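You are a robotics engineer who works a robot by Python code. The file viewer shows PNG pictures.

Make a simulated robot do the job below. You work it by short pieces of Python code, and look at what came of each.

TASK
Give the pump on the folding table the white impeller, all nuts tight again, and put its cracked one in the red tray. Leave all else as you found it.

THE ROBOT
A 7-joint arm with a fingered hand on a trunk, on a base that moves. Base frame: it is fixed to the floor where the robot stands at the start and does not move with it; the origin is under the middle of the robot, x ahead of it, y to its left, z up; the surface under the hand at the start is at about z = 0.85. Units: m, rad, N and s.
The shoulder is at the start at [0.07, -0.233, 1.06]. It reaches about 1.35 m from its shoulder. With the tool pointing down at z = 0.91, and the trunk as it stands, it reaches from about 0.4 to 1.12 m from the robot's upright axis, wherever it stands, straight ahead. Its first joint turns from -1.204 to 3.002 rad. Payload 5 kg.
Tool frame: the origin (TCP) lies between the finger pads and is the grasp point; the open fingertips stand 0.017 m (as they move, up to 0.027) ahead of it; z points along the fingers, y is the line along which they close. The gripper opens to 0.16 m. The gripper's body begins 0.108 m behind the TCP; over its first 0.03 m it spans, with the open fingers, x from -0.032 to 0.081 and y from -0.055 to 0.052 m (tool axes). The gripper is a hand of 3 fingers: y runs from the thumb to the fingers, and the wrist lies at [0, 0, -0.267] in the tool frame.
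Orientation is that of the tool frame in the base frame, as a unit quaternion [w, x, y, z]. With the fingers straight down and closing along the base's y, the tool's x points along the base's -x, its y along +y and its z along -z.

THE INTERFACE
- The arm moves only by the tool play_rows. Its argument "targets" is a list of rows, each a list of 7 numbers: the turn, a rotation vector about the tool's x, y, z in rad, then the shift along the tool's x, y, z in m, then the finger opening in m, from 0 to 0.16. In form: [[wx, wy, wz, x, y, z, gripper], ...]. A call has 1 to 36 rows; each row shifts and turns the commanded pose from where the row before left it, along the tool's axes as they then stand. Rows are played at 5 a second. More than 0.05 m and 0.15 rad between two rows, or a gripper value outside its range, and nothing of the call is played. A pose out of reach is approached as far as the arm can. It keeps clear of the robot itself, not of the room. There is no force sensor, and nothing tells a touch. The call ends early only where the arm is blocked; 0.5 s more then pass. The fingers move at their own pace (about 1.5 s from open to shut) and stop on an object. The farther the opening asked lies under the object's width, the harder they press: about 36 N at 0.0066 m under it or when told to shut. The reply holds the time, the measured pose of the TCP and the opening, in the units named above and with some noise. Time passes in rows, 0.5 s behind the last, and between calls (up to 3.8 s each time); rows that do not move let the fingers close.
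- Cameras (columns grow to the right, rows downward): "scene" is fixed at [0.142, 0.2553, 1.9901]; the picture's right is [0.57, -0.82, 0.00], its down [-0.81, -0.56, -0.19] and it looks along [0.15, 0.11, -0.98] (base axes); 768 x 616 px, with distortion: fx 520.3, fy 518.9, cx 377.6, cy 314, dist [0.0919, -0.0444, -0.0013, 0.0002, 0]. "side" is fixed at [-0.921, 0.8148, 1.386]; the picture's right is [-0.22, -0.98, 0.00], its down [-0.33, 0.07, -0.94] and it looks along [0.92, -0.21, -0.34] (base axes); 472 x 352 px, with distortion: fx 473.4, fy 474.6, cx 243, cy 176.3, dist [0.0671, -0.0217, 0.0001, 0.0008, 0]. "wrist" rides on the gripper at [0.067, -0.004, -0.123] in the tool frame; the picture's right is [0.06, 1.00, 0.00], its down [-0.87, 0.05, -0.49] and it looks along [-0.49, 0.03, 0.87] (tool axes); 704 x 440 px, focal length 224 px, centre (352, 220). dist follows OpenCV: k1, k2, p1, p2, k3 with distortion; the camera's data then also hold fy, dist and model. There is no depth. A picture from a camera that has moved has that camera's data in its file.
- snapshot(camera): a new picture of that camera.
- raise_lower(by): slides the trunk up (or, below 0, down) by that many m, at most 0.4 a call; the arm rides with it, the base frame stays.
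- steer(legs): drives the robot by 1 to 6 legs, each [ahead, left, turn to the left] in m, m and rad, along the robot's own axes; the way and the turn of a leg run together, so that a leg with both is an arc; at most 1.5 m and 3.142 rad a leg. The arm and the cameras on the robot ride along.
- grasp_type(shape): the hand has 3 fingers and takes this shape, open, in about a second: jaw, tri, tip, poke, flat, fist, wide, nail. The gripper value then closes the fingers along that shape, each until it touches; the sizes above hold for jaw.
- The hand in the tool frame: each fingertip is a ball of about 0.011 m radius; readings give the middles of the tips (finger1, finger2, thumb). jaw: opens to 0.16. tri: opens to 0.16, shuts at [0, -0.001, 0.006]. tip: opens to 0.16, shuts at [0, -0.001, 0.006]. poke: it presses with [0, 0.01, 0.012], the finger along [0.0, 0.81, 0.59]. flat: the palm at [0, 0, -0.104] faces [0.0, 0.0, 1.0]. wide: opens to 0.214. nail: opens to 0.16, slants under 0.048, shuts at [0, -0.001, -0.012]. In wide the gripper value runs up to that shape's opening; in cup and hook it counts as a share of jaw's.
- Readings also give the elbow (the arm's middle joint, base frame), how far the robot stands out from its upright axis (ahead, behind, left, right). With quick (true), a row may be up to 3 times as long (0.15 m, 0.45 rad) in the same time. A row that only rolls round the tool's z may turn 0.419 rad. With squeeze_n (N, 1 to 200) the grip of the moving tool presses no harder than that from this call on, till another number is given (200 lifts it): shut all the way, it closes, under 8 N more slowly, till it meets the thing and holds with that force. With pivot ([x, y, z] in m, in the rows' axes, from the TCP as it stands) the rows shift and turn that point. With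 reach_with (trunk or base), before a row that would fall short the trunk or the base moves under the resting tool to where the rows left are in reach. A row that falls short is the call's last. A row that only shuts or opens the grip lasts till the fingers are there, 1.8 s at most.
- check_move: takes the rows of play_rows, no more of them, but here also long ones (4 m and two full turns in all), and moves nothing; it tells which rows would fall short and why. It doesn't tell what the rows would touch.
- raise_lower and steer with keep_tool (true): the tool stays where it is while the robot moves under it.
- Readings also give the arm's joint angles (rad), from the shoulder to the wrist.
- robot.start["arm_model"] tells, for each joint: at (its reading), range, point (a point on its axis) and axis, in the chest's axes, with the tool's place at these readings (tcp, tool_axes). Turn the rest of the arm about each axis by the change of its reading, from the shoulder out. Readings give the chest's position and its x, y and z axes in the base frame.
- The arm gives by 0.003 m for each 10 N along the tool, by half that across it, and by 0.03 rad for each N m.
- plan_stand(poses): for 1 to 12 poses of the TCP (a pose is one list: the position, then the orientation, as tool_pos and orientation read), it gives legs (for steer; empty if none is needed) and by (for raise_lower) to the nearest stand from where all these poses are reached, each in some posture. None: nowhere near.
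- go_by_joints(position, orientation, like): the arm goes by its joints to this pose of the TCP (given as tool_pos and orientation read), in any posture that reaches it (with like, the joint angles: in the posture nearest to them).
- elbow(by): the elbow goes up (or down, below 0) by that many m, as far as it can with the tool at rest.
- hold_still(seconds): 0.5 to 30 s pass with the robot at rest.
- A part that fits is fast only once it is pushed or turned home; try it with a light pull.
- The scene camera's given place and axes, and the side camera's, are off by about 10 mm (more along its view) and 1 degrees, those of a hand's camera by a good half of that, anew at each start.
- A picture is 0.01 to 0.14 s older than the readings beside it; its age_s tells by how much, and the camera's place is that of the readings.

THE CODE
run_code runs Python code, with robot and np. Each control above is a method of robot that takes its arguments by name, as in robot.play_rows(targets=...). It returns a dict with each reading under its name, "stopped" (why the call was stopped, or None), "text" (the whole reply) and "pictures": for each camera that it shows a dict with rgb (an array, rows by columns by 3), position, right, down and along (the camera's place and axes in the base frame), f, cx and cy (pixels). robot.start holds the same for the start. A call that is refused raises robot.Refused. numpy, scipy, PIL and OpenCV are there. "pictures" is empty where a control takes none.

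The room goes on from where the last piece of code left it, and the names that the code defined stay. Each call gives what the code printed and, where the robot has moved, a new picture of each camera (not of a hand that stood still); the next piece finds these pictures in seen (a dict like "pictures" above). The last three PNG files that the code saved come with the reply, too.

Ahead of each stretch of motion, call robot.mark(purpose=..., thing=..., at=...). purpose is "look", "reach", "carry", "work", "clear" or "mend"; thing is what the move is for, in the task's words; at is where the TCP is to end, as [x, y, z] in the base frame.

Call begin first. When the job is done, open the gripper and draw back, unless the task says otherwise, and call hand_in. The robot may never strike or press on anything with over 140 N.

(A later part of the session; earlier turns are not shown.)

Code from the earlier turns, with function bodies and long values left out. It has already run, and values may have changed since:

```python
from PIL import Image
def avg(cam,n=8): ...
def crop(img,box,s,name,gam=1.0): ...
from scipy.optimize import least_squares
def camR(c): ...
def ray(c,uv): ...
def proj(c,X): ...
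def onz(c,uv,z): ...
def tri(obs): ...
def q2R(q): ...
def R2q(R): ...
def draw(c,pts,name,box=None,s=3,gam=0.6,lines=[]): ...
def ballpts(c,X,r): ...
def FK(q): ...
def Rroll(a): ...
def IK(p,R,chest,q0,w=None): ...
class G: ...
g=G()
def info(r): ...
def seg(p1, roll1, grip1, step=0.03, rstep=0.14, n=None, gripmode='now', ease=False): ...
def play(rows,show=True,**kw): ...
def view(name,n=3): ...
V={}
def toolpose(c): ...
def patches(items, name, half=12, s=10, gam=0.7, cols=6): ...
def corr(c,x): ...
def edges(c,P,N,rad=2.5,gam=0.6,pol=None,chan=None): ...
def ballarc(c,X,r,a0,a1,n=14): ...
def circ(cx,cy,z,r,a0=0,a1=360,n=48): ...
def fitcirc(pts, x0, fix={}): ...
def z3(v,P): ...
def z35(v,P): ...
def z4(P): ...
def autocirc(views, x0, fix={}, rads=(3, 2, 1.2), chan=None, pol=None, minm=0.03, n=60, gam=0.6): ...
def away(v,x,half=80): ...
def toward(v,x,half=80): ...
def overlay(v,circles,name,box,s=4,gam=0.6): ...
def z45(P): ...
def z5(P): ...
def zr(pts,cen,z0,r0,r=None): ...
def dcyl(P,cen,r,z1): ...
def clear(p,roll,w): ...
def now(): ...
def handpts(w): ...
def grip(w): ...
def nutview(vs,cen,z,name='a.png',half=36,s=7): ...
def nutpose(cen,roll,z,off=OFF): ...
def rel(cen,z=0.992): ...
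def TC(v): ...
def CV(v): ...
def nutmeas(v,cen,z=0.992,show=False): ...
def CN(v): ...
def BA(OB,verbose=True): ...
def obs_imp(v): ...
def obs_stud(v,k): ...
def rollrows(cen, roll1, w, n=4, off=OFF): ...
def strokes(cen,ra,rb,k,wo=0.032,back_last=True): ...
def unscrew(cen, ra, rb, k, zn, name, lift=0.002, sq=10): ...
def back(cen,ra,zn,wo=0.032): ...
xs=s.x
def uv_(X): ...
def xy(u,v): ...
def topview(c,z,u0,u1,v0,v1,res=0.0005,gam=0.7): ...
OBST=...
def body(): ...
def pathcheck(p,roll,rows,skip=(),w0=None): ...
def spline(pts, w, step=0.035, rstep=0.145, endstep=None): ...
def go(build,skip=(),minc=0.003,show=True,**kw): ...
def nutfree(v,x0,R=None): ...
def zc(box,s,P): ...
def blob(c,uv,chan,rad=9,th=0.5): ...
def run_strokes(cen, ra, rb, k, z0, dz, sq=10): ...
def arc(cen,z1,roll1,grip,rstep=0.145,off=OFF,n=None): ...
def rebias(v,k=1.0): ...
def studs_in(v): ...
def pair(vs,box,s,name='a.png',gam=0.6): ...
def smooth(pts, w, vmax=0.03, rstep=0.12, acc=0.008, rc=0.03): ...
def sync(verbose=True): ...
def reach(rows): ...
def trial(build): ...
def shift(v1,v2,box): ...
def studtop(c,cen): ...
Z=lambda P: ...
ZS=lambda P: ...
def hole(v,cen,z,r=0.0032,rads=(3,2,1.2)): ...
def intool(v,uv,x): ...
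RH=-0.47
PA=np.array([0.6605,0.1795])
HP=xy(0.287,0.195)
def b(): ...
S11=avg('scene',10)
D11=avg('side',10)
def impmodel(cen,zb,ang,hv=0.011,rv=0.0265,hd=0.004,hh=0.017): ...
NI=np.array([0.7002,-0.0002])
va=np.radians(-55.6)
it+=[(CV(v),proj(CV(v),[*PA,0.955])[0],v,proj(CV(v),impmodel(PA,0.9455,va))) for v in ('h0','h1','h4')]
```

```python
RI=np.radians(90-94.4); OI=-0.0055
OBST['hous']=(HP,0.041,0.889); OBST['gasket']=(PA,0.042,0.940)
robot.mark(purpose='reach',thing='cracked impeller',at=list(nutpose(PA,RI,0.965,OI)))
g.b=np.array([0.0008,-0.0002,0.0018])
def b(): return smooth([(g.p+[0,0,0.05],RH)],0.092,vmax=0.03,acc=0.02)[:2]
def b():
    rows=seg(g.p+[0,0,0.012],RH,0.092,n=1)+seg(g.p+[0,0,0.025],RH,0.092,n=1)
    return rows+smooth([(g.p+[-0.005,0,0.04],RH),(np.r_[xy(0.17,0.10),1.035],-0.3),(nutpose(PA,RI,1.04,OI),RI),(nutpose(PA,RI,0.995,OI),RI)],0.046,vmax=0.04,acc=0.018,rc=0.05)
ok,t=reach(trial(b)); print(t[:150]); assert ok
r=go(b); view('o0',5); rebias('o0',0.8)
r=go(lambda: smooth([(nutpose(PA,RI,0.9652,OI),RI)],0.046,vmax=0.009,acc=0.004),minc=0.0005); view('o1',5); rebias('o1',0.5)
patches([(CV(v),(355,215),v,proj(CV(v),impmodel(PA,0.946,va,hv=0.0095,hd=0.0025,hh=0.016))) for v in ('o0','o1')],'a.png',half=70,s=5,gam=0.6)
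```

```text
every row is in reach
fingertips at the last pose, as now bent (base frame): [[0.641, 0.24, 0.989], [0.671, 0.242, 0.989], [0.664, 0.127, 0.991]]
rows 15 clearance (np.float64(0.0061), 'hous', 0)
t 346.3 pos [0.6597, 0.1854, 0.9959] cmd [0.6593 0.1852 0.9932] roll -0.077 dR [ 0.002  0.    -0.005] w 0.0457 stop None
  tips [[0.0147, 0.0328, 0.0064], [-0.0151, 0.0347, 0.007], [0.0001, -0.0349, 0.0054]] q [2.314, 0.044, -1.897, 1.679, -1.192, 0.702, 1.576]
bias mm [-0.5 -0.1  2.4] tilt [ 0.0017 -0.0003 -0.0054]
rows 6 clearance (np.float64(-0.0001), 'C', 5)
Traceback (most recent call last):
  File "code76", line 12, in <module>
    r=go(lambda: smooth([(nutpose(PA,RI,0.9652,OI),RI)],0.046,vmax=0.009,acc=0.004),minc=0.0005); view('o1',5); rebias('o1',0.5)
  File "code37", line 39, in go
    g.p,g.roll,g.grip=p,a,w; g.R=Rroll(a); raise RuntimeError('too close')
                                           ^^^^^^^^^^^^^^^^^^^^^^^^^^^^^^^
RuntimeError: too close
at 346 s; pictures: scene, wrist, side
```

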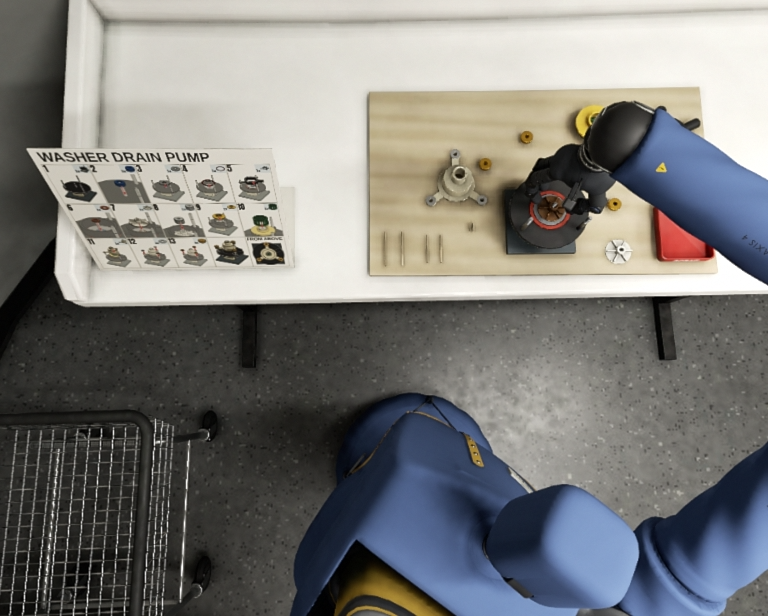

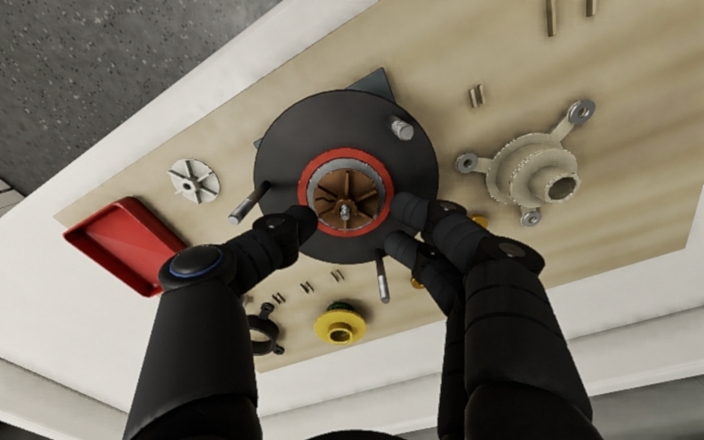

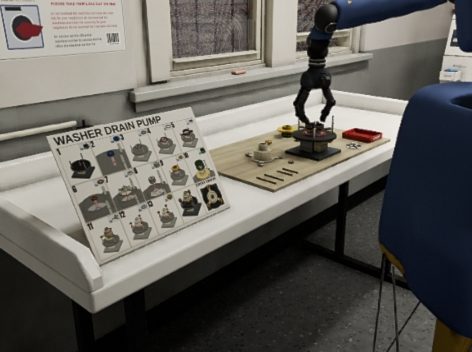

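```python
def body():
    S=[[0,y,z,0.035] for y in (-0.025,0,0.025) for z in (-0.13,-0.16)]+[[0.07,0,-0.125,0.022]]
    for x,sy in ((0,-1),(0.015,1),(-0.015,1)):
        for s in (0,0.33,0.66,1): S.append([x,sy*(0.062-0.03*s),-0.05-0.06*s,0.0135])
    return np.array(S)
print('thumb knuckles',intool('o0',(277.5,222),0.011),intool('o0',(195,259),0.014))
for w in (0.046,0.042,0.036):
    print(w,pathcheck(g.p,g.roll,trial(lambda: smooth([(nutpose(PA,RI,0.9652,OI),RI)],w,vmax=0.009,acc=0.004))))
draw(CV('o0'),proj(CV('o0'),impmodel(PA,0.946,va,hv=0.0095,hd=0.0025,hh=0.016)),'a.png',(150,130,440,300),4.5,0.5)
```

```text
thumb knuckles [ 0.011  -0.0435 -0.0126] [ 0.014  -0.0659 -0.0507]
0.046 (np.float64(0.004), 'C', 5)
0.042 (np.float64(0.0048), 'C', 5)
0.036 (np.float64(0.006), 'C', 5)
at 346 s; pictures: a.png
```

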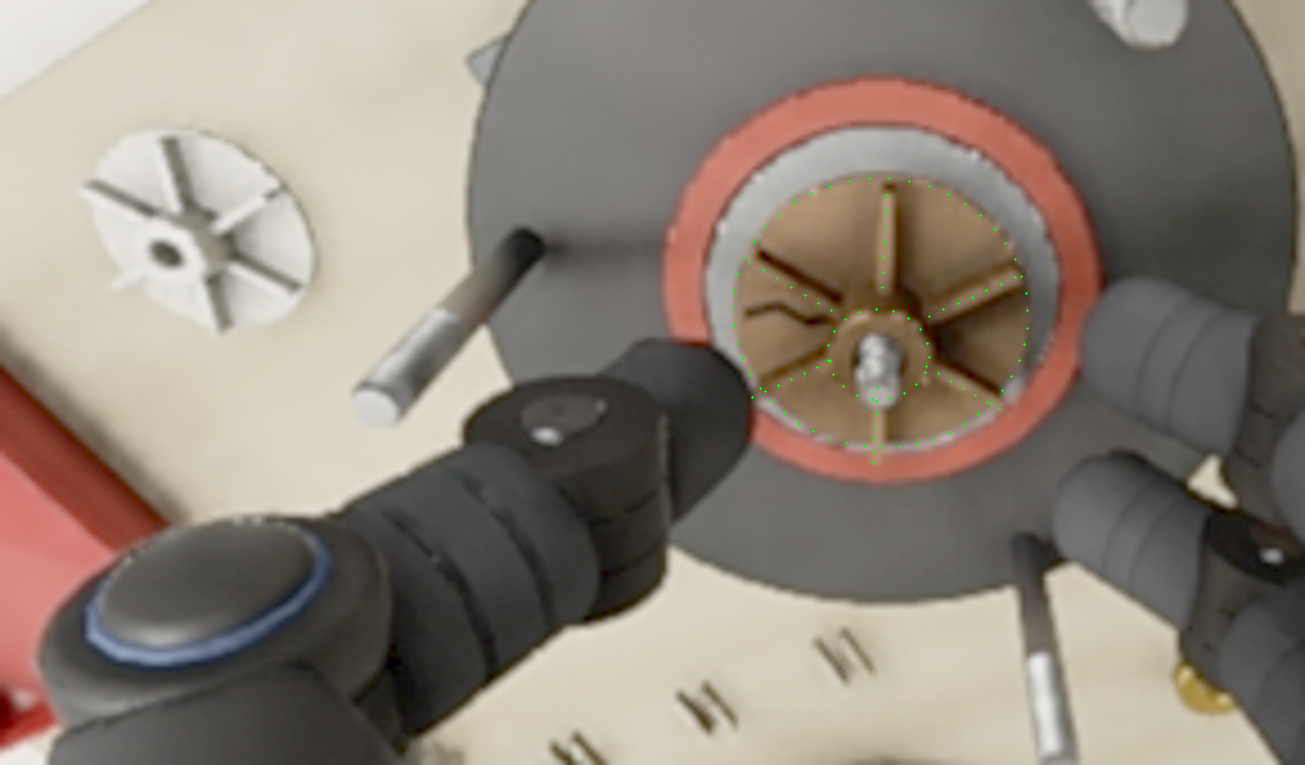

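```python
r=go(lambda: smooth([(nutpose(PA,RI,0.9652,OI),RI)],0.0457,vmax=0.009,acc=0.004),minc=0.0005); view('o1',5); rebias('o1',0.5)
robot.mark(purpose='carry',thing='cracked impeller',at=list(nutpose(xy(0.30,-0.027),RI,0.885,OI)))
r=play(grip(0.0),squeeze_n=6); view('o2',4)
r=play(seg(g.p+[0,0,0.010],g.roll,0.0,step=0.0025)); view('o3',5)
patches([(V[v],(350,215),v) for v in ('o1','o2','o3')],'a.png',half=62,s=4,gam=0.55)
```

```text
rows 6 clearance (np.float64(0.004), 'C', 5)
t 347.9 pos [0.6621, 0.1855, 0.9654] cmd [0.6606 0.1851 0.9628] roll -0.077 dR [ 0.002  0.    -0.005] w 0.0457 stop None
  tips [[0.0147, 0.0328, 0.0064], [-0.0151, 0.0347, 0.007], [0.0001, -0.0349, 0.0054]] q [2.283, 0.042, -1.913, 1.7, -1.164, 0.66, 1.6]
bias mm [ 0.3 -0.3  2.4] tilt [ 0.0019 -0.0005 -0.004 ]
t 349.0 pos [0.6622, 0.1854, 0.9654] cmd [0.6606 0.1851 0.9628] roll -0.077 dR [ 0.002  0.    -0.005] w 0.0332 stop None
  tips [[0.0157, 0.0267, 0.0059], [-0.0153, 0.0269, 0.0068], [-0.0002, -0.0291, 0.0049]] q [2.283, 0.042, -1.915, 1.7, -1.164, 0.66, 1.599]
t 350.1 pos [0.6599, 0.1853, 0.9751] cmd [0.6606 0.1851 0.9728] roll -0.077 dR [ 0.002 -0.002 -0.005] w 0.0326 stop None
  tips [[0.0157, 0.0267, 0.0059], [-0.0152, 0.0257, 0.0057], [-0.0002, -0.0291, 0.0049]] q [2.292, 0.042, -1.908, 1.695, -1.171, 0.672, 1.593]
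at 350 s; pictures: scene, wrist, side, a.png
```

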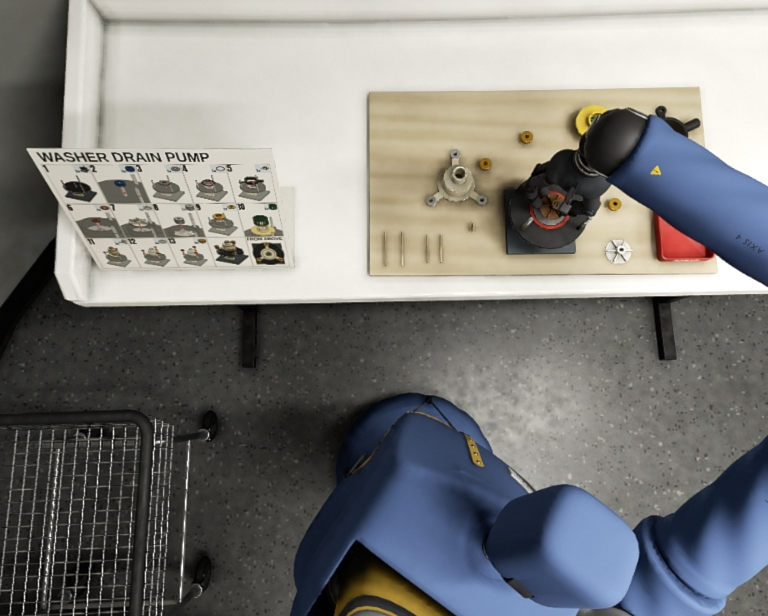

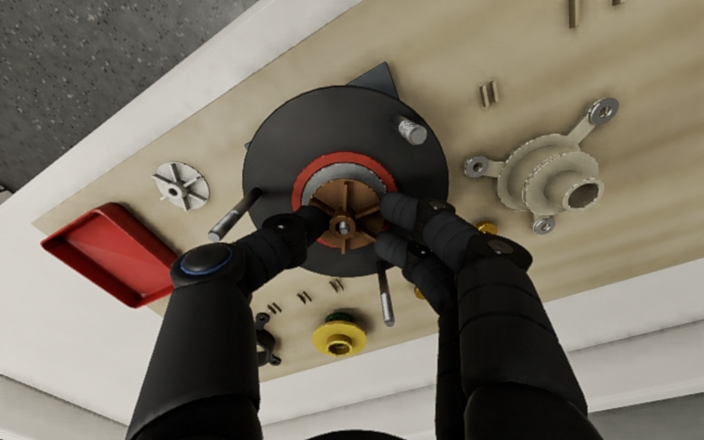

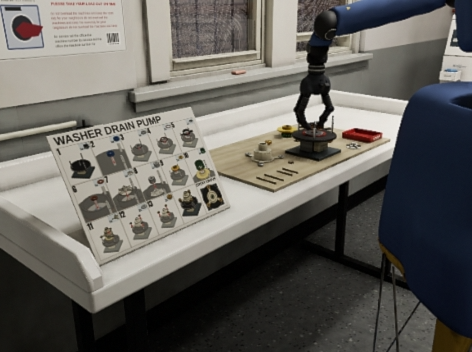

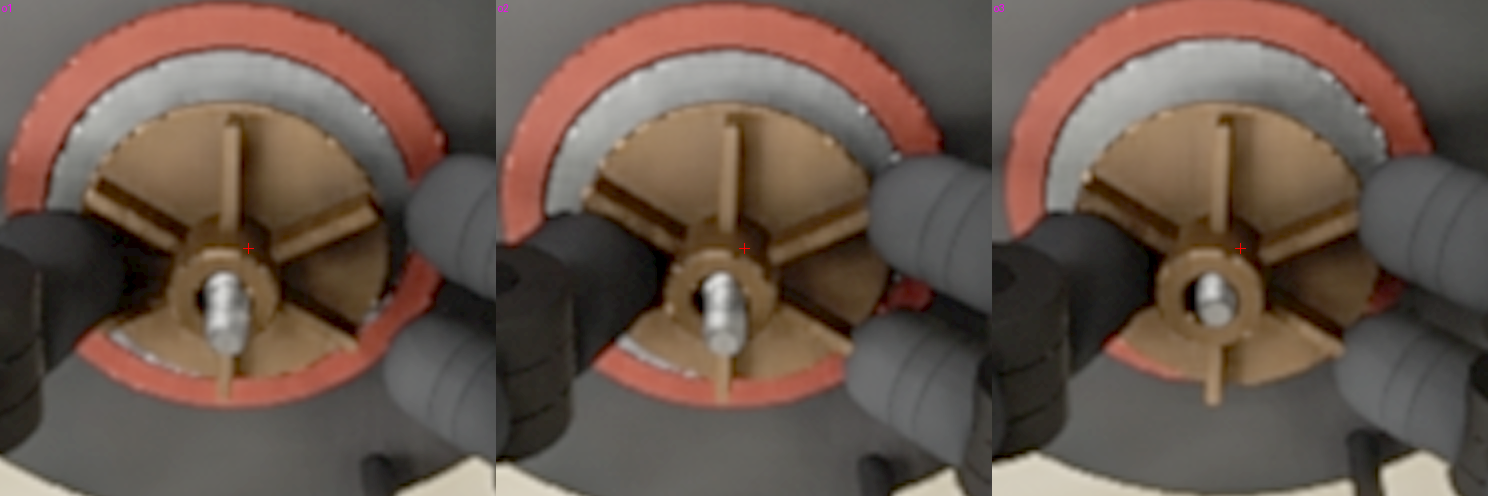

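```python
r=play(smooth([(g.p+[0,0,0.03],RI)],0.0,vmax=0.007,acc=0.003)); view('o4',5)
patches([(V[v],(350,210),v) for v in ('o3','o4')],'a.png',half=62,s=4.5 and 4,gam=0.55)
im=np.hstack([topview(CV('h0'),0.881,0.22,0.38,-0.11,0.05,0.0003),topview(corr(S11,xs),0.881,0.22,0.38,-0.11,0.05,0.0003),topview(corr(S11,xs),0.863,0.22,0.38,-0.11,0.05,0.0003)]); Image.fromarray(im).save('b.png')
```

```text
t 352.0 pos [0.6612, 0.186, 1.0046] cmd [0.6606 0.1851 1.0028] roll -0.077 dR [ 0.004  0.    -0.005] w 0.0325 stop None
  tips [[0.0149, 0.0257, 0.0058], [-0.0152, 0.0257, 0.0057], [-0.0002, -0.0291, 0.0049]] q [2.323, 0.042, -1.897, 1.663, -1.201, 0.716, 1.56]
at 352 s; pictures: scene, wrist, side, a.png, b.png
```

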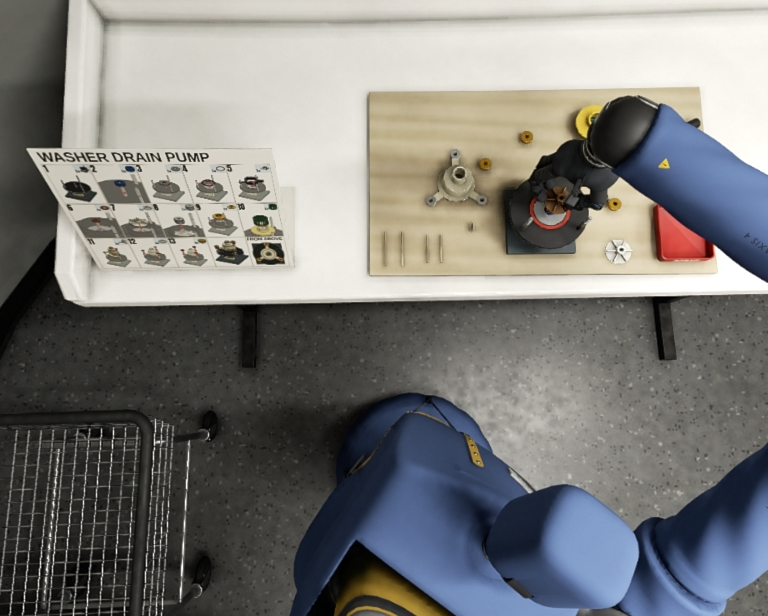

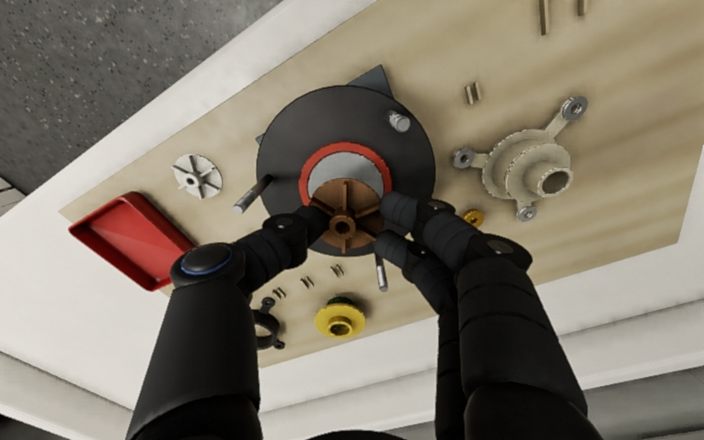

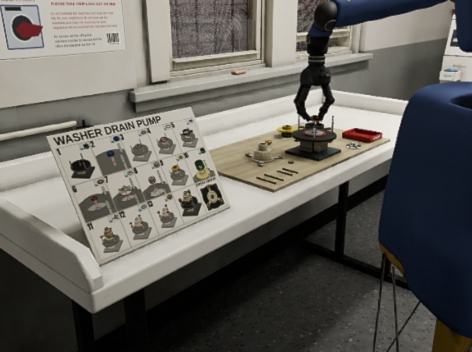

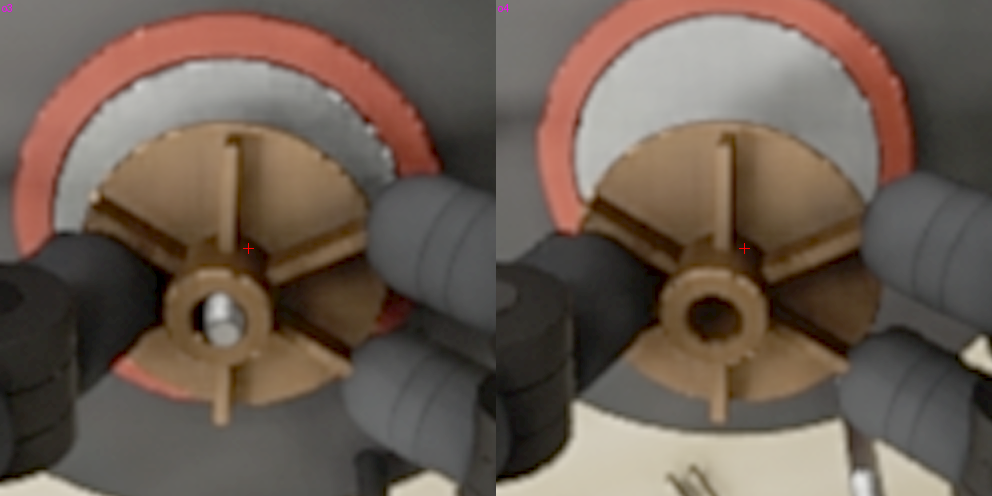

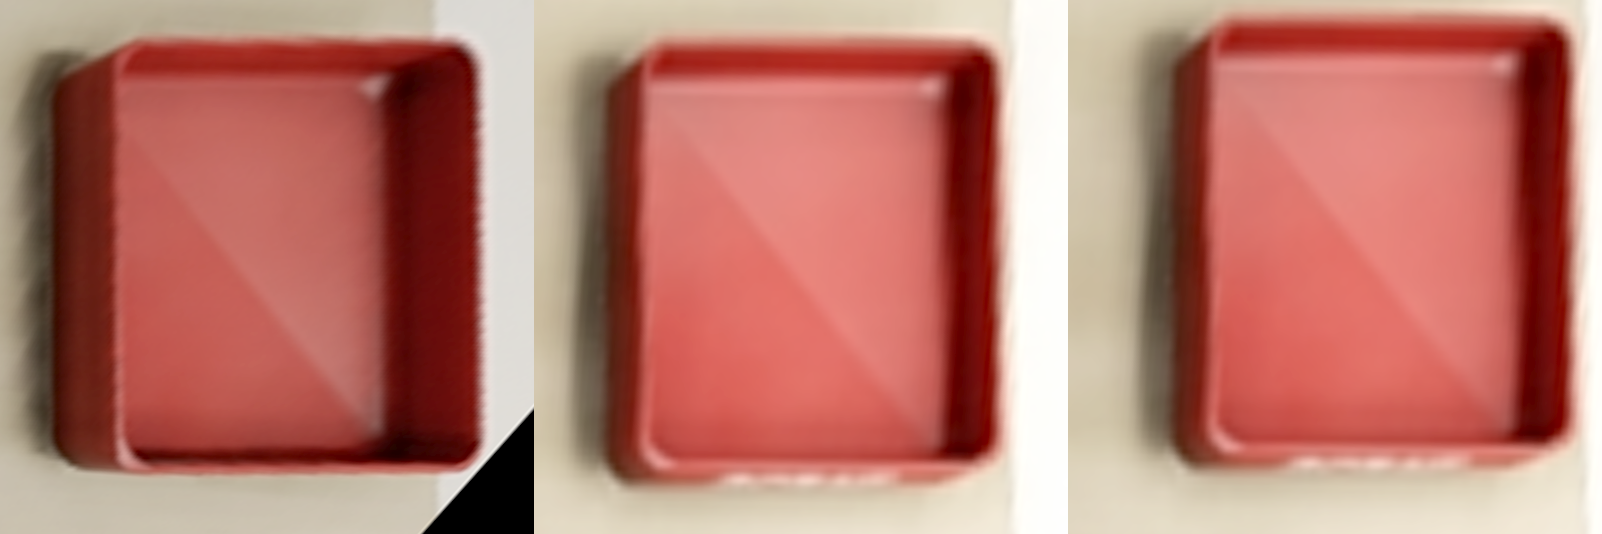

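```python
TP=xy(0.310,-0.0375); RT=0.55; g.b=np.array([0.0005,0.0,0.002])
def at(p2,z): return np.r_[p2,z]-g.b
robot.mark(purpose='carry',thing='cracked impeller',at=list(at(TP,0.8825)))
def b(): return smooth([(g.p+[0,0,0.035],RI),(at(xy(0.13,-0.01),1.04),0.15),(at(TP,1.0),RT),(at(TP,0.893),RT)],0.0,vmax=0.035,acc=0.009,rc=0.04)
ok,t=reach(trial(b)); print(t[:150]); assert ok
r=go(b); view('o5',3); rebias('o5',0.8)
S12=avg('scene',10)
crop(S12['rgb'],(525,180,580,232),13,'b.png',0.7)
crop(V['o5']['rgb'],(200,100,520,330),3.5,'a.png',0.6)
```

```text
every row is in reach
fingertips at the last pose, as now bent (base frame): [[0.804, -0.068, 0.887], [0.829, -0.084, 0.887], [0.788, -0.123, 0.888]]
rows 16 clearance (np.float64(0.0151), 'shaft', 0)
t 355.8 pos [0.8029, -0.0976, 0.8929] cmd [ 0.803 -0.098  0.891] roll 0.55 dR [ 0.001 -0.002 -0.001] w 0.0339 stop None
  tips [[0.0148, 0.0274, 0.0059], [-0.0148, 0.0263, 0.0063], [0.0, -0.028, 0.0035]] q [2.208, 0.377, -2.159, 1.677, -1.183, 0.543, 1.784]
bias mm [0.5 0.2 2. ] tilt [ 0.0016 -0.0012 -0.003 ]
at 356 s; pictures: scene, wrist, side, b.png, a.png
```

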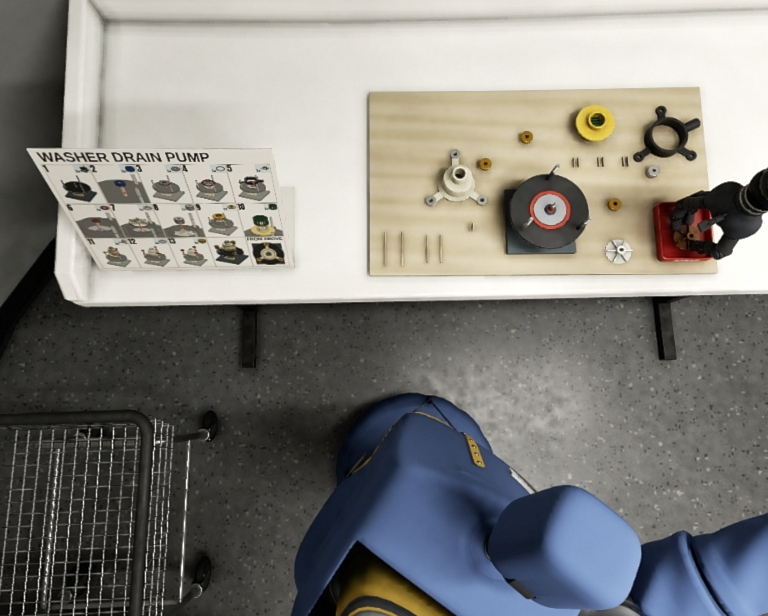

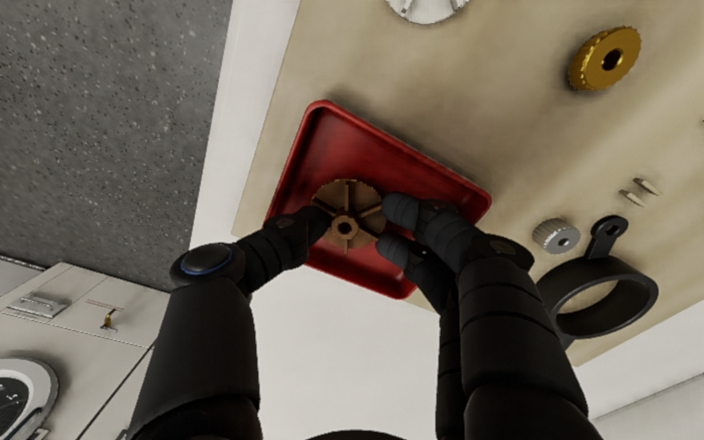

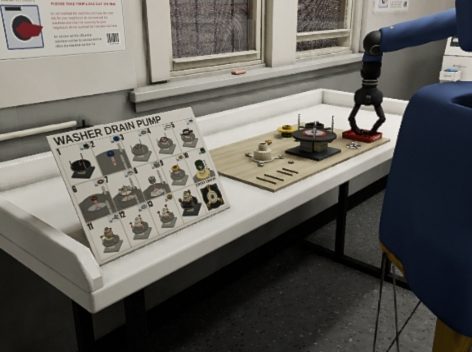

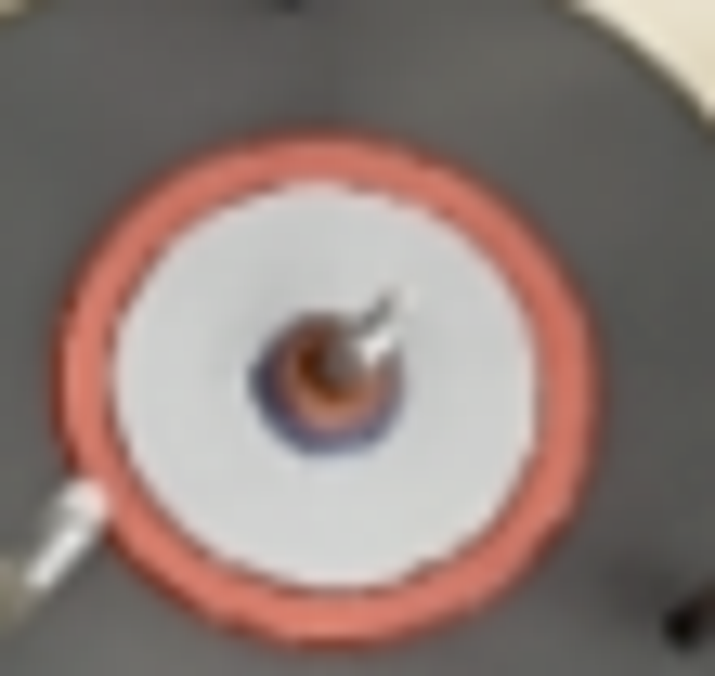

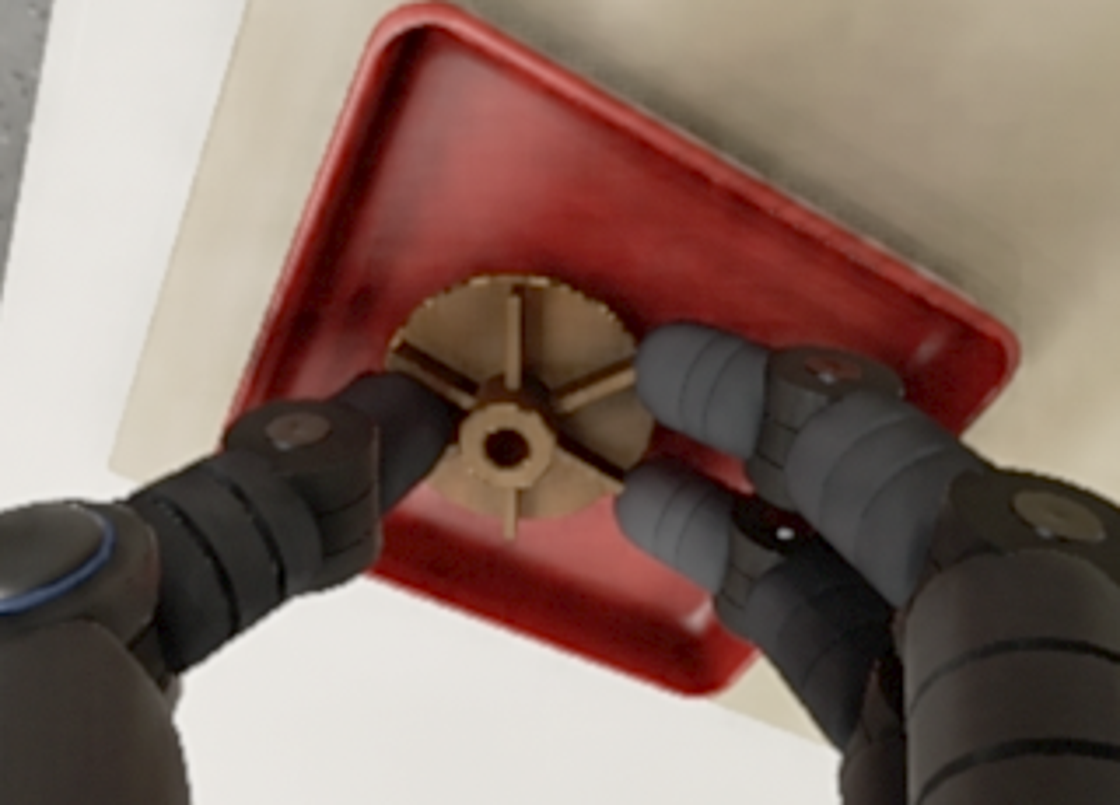

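```python
r=play(seg(np.r_[g.p[:2],0.8825-g.b[2]],RT,0.0,step=0.0035)); view('o6')
robot.mark(purpose='clear',thing='cracked impeller',at=list(g.p+[0,0,0.04]))
r=play(grip(0.043)); view('o7')
robot.mark(purpose='reach',thing='white impeller',at=list(nutpose(NI,RI,0.8787,OI)))
def b(): return smooth([(g.p+[0,0,0.05],RT),(nutpose(NI,RI,0.935,OI),RI),(nutpose(NI,RI,0.903,OI),RI)],0.046,vmax=0.03,acc=0.012,rc=0.03,rstep=0.14)
ok,t=reach(trial(b)); print(t[:50]); assert ok
r=go(b); view('n0',5); rebias('n0',0.8)
x,d=hole('n0',NI,0.8762,0.0038)
patches([(V['o6'],(350,215),'o6'),(V['o7'],(350,215),'o7'),(CV('n0'),(350,200),'n0',proj(CV('n0'),impmodel(x[:2],0.860,va,hv=0.0095,hd=0.0025,hh=0.0162)))],'a.png',half=55,s=4,gam=0.7)
```

```text
t 356.8 pos [0.8026, -0.0979, 0.8849] cmd [ 0.803  -0.098   0.8805] roll 0.55 dR [-0.001 -0.004 -0.001] w 0.0341 stop None
  tips [[0.0148, 0.0274, 0.0059], [-0.0149, 0.0274, 0.006], [0.0, -0.028, 0.0035]] q [2.196, 0.379, -2.157, 1.681, -1.182, 0.531, 1.789]
t 358.1 pos [0.803, -0.0978, 0.8844] cmd [ 0.803  -0.098   0.8805] roll 0.55 dR [ 0.003 -0.003 -0.001] w 0.0441 stop None
  tips [[0.015, 0.0322, 0.0065], [-0.015, 0.0322, 0.006], [0.0002, -0.0325, 0.0034]] q [2.196, 0.38, -2.157, 1.681, -1.18, 0.529, 1.789]
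every row is in reach
fingertips at the last pose,
rows 9 clearance (np.float64(0.0238), 'disc', 8)
t 360.4 pos [0.6988, 0.0051, 0.9017] cmd [0.6993 0.0051 0.901 ] roll -0.077 dR [-0.002 -0.    -0.005] w 0.0462 stop None
  tips [[0.0147, 0.0336, 0.0064], [-0.0146, 0.0344, 0.0055], [0.0002, -0.0353, 0.0049]] q [2.269, 0.293, -2.082, 1.878, -1.1, 0.543, 1.471]
bias mm [0.  0.1 1. ] tilt [-0.0013 -0.0013 -0.0053]
n0 hole [0.7004 0.0002 0.8762 0.0043] 0.19 in tool [-0.9 -5.  25.7]
at 360 s; pictures: scene, wrist, side, a.png
```

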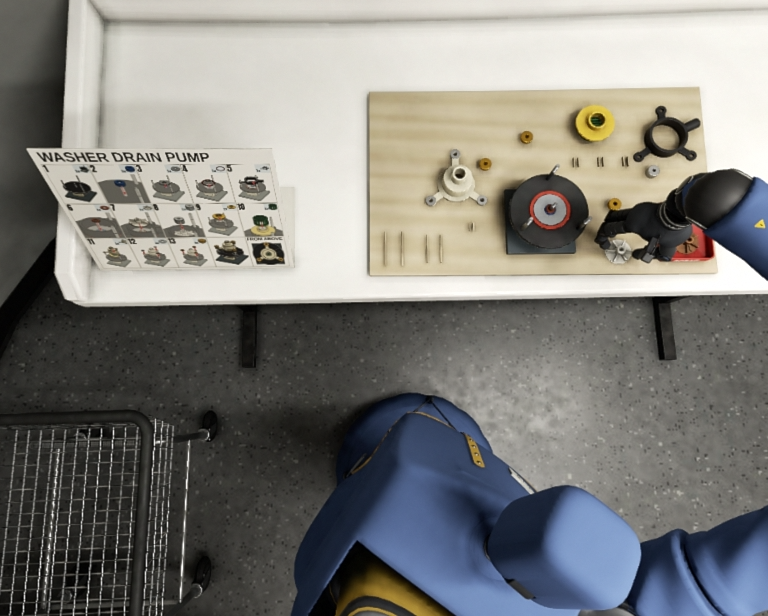

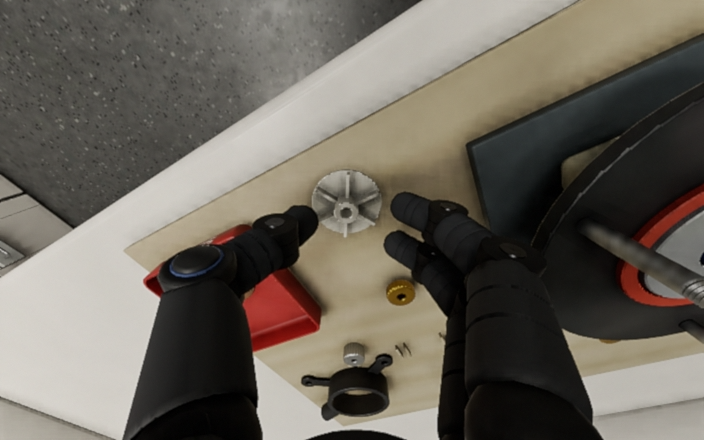

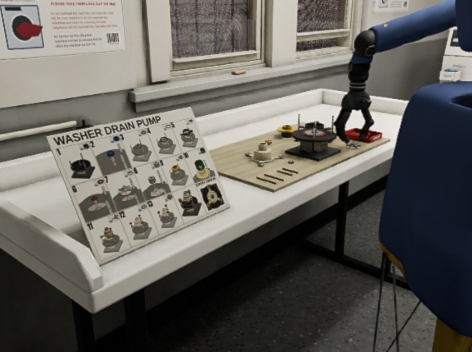

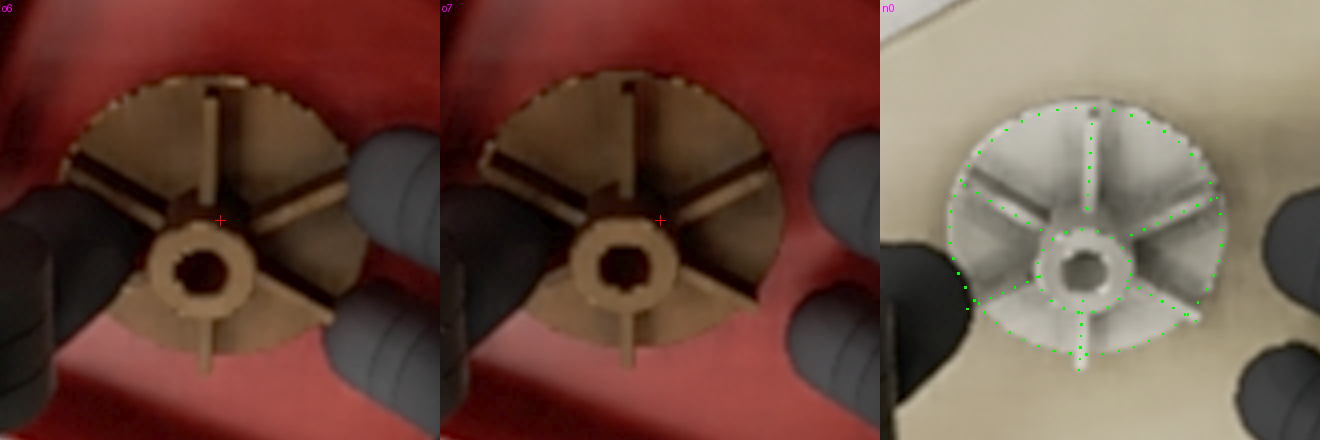

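```python
NI=np.array([0.7003,0.0001]); g.b=np.array([0.0003,0.0,0.0012])
r=play(smooth([(nutpose(NI,RI,0.8793,OI),RI)],0.046,vmax=0.008,acc=0.004)); view('n1',4); hole('n1',NI,0.8762,0.0043)
robot.mark(purpose='carry',thing='white impeller',at=list(nutpose(PA,RI,0.9654,OI)))
r=play(grip(0.0),squeeze_n=6); view('n2',3)
r=play(seg(g.p+[0,0,0.012],g.roll,0.0,step=0.004)); view('n3',5)
patches([(V[v],(350,215),v) for v in ('n1','n2','n3')],'a.png',half=55,s=4,gam=0.7)
```

```text
t 361.9 pos [0.6999, 0.0051, 0.8801] cmd [0.6996 0.0056 0.8781] roll -0.077 dR [-0.002 -0.002 -0.007] w 0.0463 stop None
  tips [[0.0147, 0.0336, 0.0064], [-0.0146, 0.0344, 0.0055], [-0.0001, -0.0341, 0.0046]] q [2.239, 0.293, -2.086, 1.887, -1.091, 0.508, 1.48]
n1 hole [0.701  0.0003 0.8762 0.0046] 0.21 in tool [-1.  -5.3  4.5]
t 362.8 pos [0.7004, 0.0047, 0.8805] cmd [0.6996 0.0056 0.8781] roll -0.077 dR [-0.004 -0.    -0.007] w 0.0349 stop None
  tips [[0.0148, 0.0321, 0.0055], [-0.0149, 0.0313, 0.0068], [-0.0001, -0.0264, 0.0048]] q [2.241, 0.291, -2.087, 1.885, -1.093, 0.51, 1.478]
t 363.9 pos [0.6998, 0.006, 0.8904] cmd [0.6996 0.0056 0.8901] roll -0.077 dR [ 0.     0.    -0.007] w 0.0348 stop None
  tips [[0.0143, 0.0283, 0.006], [-0.0154, 0.0287, 0.0064], [0.0005, -0.0263, 0.0054]] q [2.26, 0.291, -2.089, 1.883, -1.089, 0.529, 1.478]
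at 364 s; pictures: scene, wrist, side, a.png
```

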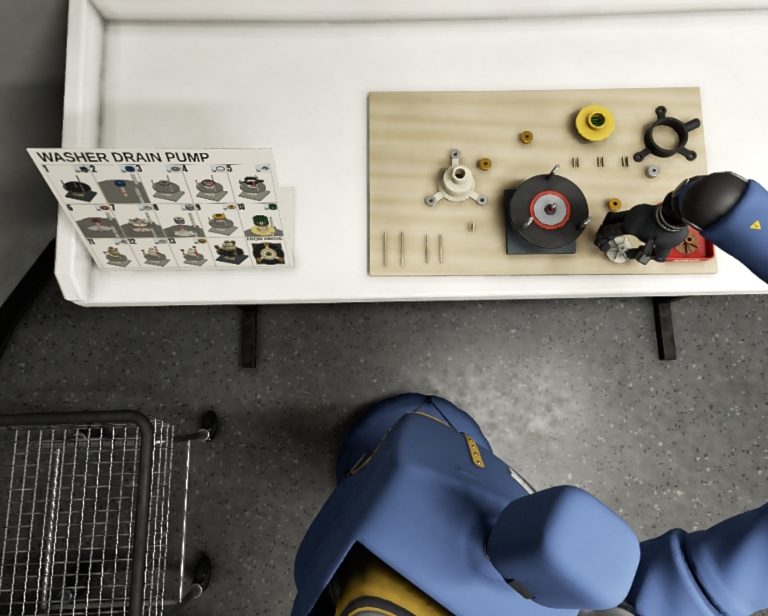

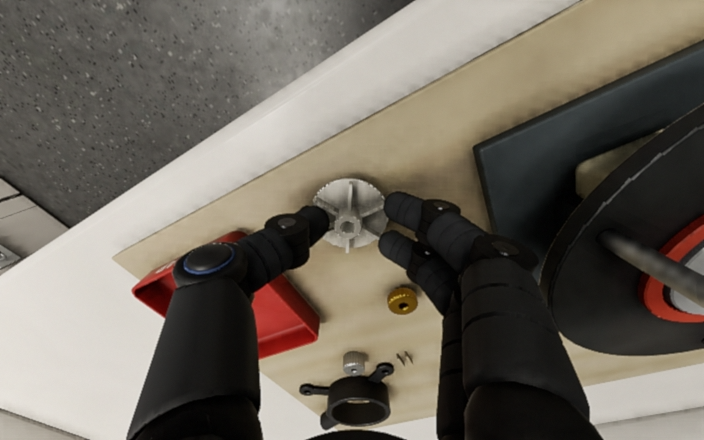

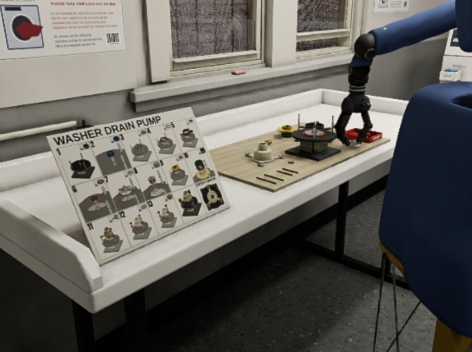

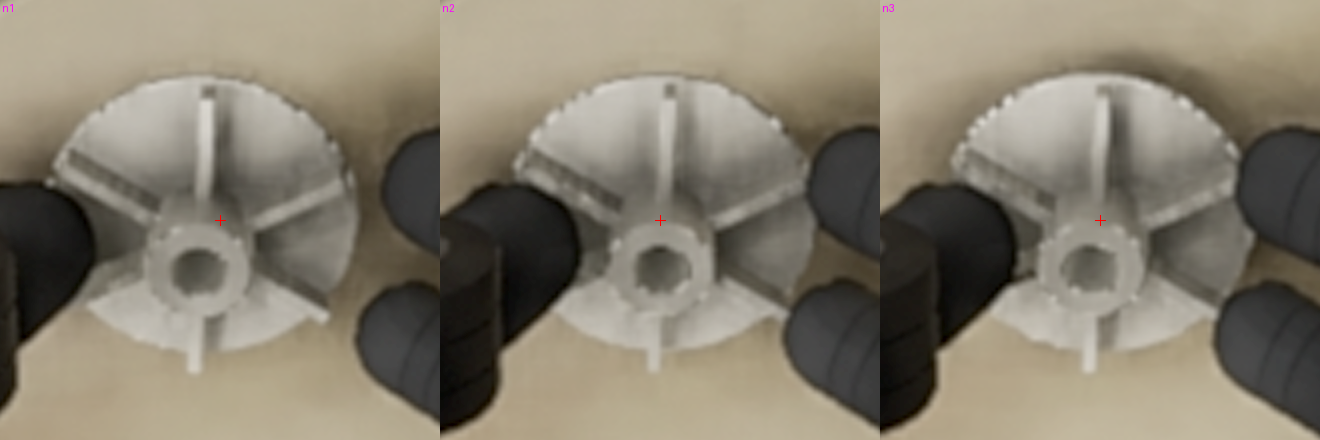

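```python
ST={'A':np.array([0.7180,0.2193]),'B':np.array([0.5957,0.2040]),'C':np.array([0.6603,0.1102])}
def studuv(c,cen,rads=(3,1.5,1.0)):
    a=np.degrees(np.arctan2(cen[1]-c['position'][1],cen[0]-c['position'][0]))
    x,e,n=autocirc([(c,a-100,a+100)],[*cen,0.9972,0.0036],fix={2:0.9972,3:0.0036},rads=rads,n=44); return proj(c,x[:3])[0],e,n
def register(v,keys='ABC',verbose=True,disc=True):
    V[v].pop('shift',None); c=CV(v); U={}
    for k in keys:
        try:
            uv,e,n=studuv(c,ST[k])
            if e<0.3 and n>=12: U[k]=uv
        except Exception: pass
    E=np.zeros((0,2))
    if disc:
        x=np.array([*DC,0.934,0.0806])
        for rad in (3,1.5):
            P=proj(c,circ(*x,n=120)); N=P-proj(c,x[:3]); N/=np.linalg.norm(N,axis=1)[:,None]
            aa=np.degrees(np.arctan2(x[1]-c['position'][1],x[0]-c['position'][0]))
            E,m=edges(c,P,N,rad,pol=1); E=E[m>0.25]
            if len(E)>10: x,_=fitcirc([(c,E)],x,{2:0.934,3:0.0806})
    def f(s):
        d=dict(c,position=c['position']+s); res=[(proj(d,[*ST[k],0.9972])[0]-U[k])/0.25 for k in U]
        if len(E)>10: res.append((x[:2]+s[:2]-DC-(x[:2]-c['position'][:2])*s[2]/(0.934-c['position'][2]))/0.0003)
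        return np.r_[np.concatenate(res) if res else [],s/0.0006]
    s=least_squares(f,np.zeros(3),x_scale=0.001,loss='soft_l1'); V[v]['shift']=s.x
    if verbose: print(v,'shift',(s.x*1000).round(2),list(U),len(E),'res',s.fun[:-3].round(1))
    return U,(x[:2] if len(E)>10 else None)
DC=np.array([0.6602,0.1793])
refs=['k0','k1','s0','s1','s3','p0','p1','p3','p4','h0','h1','h3','o0','o1','o2','o3','o4','i2','i9','i4']
for it in range(3):
    O={k:[] for k in 'ABC'}; dcs=[]
    for v in refs:
        U,dc=register(v,verbose=False)
        for k in U: O[k].append(onz(CV(v),U[k],0.9972)[:2])
        if dc is not None: dcs.append(dc+V[v]['shift'][:2])
    ms=np.mean([V[v]['shift'] for v in refs],0)
    for k in O: ST[k]=np.median(O[k],0)-ms[:2]
    DC=np.median(dcs,0)-ms[:2]
print(ST,DC,ms,{k:(len(O[k]),(1000*np.std(O[k],0)).round(2)) for k in O})
for v in ('h0','h1','o0','o1','o2'):
    register(v); c=CV(v); a=away(v,DC,100)
    print('   shaft',autocirc([(c,a[1],a[2])],[*PA,0.978,0.0027],fix={2:0.978,3:0.0027},chan=[-1,0,1],pol=-1,rads=(3,2,1.2),n=30)[0][:2],'hub',autocirc([(c,0,360)],[*PA,0.962,0.0088],fix={2:0.962},rads=(2.5,1.5,1.2),n=40)[0])
```

```text
{'A': array([0.7179, 0.2194]), 'B': array([0.5955, 0.2039]), 'C': array([0.6603, 0.1103])} [0.6603 0.1794] [ 0.     -0.      0.0003] {'A': (5, array([0.27, 0.26])), 'B': (17, array([0.09, 0.09])), 'C': (16, array([0.53, 0.18]))}
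h0 shift [0.01 0.09 0.24] ['A', 'C'] 94 res [ 1.8 -1.1 -4.3  3.2  1.4 -0.3]
   shaft [0.6611 0.1798] hub [0.6615 0.1799 0.962  0.0092]
h1 shift [-0.03  0.39  1.61] ['B', 'C'] 72 res [ 0.4  0.9  0.  -0.3  0.1  2.8]
   shaft [0.6599 0.1795] hub [0.6613 0.1801 0.962  0.0092]
o0 shift [ 0.31 -0.27 -0.22] ['B', 'C'] 86 res [-0.4 -0.2  0.2  0.1 -0.3 -0.2]
   shaft [0.6596 0.1798] hub [0.6613 0.1796 0.962  0.0092]
o1 shift [-0.47  0.02  0.2 ] ['B'] 82 res [ 0.1 -0.2 -0.3  0.3]
   shaft [0.659  0.1799] hub [0.6614 0.1787 0.962  0.009 ]
o2 shift [-0.3  -0.09 -0.07] ['B'] 82 res [ 0.  -0.   0.2  0.2]
   shaft [0.6591 0.1799] hub [0.6617 0.1788 0.962  0.0091]
at 364 s; pictures: none, as the robot has not moved
```

```python
PA=np.array([0.6604,0.1795]); ST['C']=np.array([0.6603,0.1102])
def inhand_imp(v,zt=0.0204):
    p,R=TC(v); c=CV(v); p=p+V[v].get('shift',0); cen=(p+R@[0,-0.004,0])[:2]; a=np.degrees(np.arctan2(cen[1]-c['position'][1],cen[0]-c['position'][0]))
    h=autocirc([(c,0,360)],[*cen,p[2]-zt+0.0162,0.0044],fix={2:p[2]-zt+0.0162},pol=1,rads=(4,2,1.2),n=30)
    d=autocirc([(c,a-55,a+55),(c,a+125,a+235)],[*h[0][:2],p[2]-zt+0.002,0.0275],fix={2:p[2]-zt+0.002},rads=(3,2,1.2),n=120,chan=[0,0,1],pol=-1)
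    print(v,'hole',h[0][:2],'tool',(R.T@(h[0][:3]-p)*1000).round(1),h[0][3].round(4),'| disc',d[0][:2],'tool',(R.T@(d[0][:3]-p)*1000).round(1),d[0][3].round(4),d[1:])
    return h[0],d[0]
inhand_imp('n1'); h,d=inhand_imp('n3')
p,R=TC('n3'); off=R.T@((h[:3]+d[:3])/2-p); OI2=off[1]; print(off)
def over(cen,roll,z,off): return np.r_[cen,z]-Rroll(roll)@[off[0],off[1],0]-g.b
g.b=np.array([0.0003,0.0002,0.0017])
def b(): return smooth([(g.p+[0.004,-0.004,0.06],RI),(at(xy(0.165,-0.06),1.04),RI),(over(PA,RI,1.04,off),RI),(over(PA,RI,1.003,off),RI)],0.0,vmax=0.035,acc=0.008,rc=0.03)
ok,t=reach(trial(b)); print(t[:50]); assert ok
r=go(b); view('n4',6); register('n4'); h,d=inhand_imp('n4'); print('tcp',TC('n4')[0],'error mm',(h[:2]-PA)*1000,(d[:2]-PA)*1000)
patches([(V[v],(350,200),v) for v in ('o4','n4')],'a.png',half=62,s=5,gam=0.7)
```

```text
n1 hole [0.7008 0.0003] tool [-0.8 -5.3  4.2] 0.0045 | disc [0.7    0.0002] tool [ 0.1 -5.3 18.4] 0.0279 (np.float64(0.2), 65)
n3 hole [0.7    0.0021] tool [-0.1 -3.5  4.2] 0.0046 | disc [0.6992 0.0031] tool [ 0.6 -2.4 18.4] 0.0281 (np.float64(0.24), 62)
[ 0.0002 -0.003   0.0113]
every row is in reach
fingertips at the last pose,
rows 14 clearance (np.float64(0.0134), 'shaft', 13)
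t 367.0 pos [0.6604, 0.1815, 1.003] cmd [0.6601 0.1823 1.0013] roll -0.077 dR [-0.002 -0.    -0.007] w 0.0348 stop None
  tips [[0.0143, 0.0283, 0.006], [-0.0154, 0.0287, 0.0064], [0.0005, -0.0263, 0.0054]] q [2.34, 0.04, -1.923, 1.676, -1.169, 0.726, 1.576]
n4 shift [0.38 0.07 0.02] ['B'] 82 res [-0.2 -0.  -0.2 -0.4]
n4 hole [0.6613 0.179 ] tool [-0.3 -3.1  4.2] 0.0045 | disc [0.6608 0.18  ] tool [ 0.2 -2.1 18.4] 0.0283 (np.float64(0.32), 64)
tcp [0.6605 0.1821 1.0026] error mm [ 0.9159 -0.479 ] [0.4143 0.4514]
at 367 s; pictures: scene, wrist, side, a.png
```

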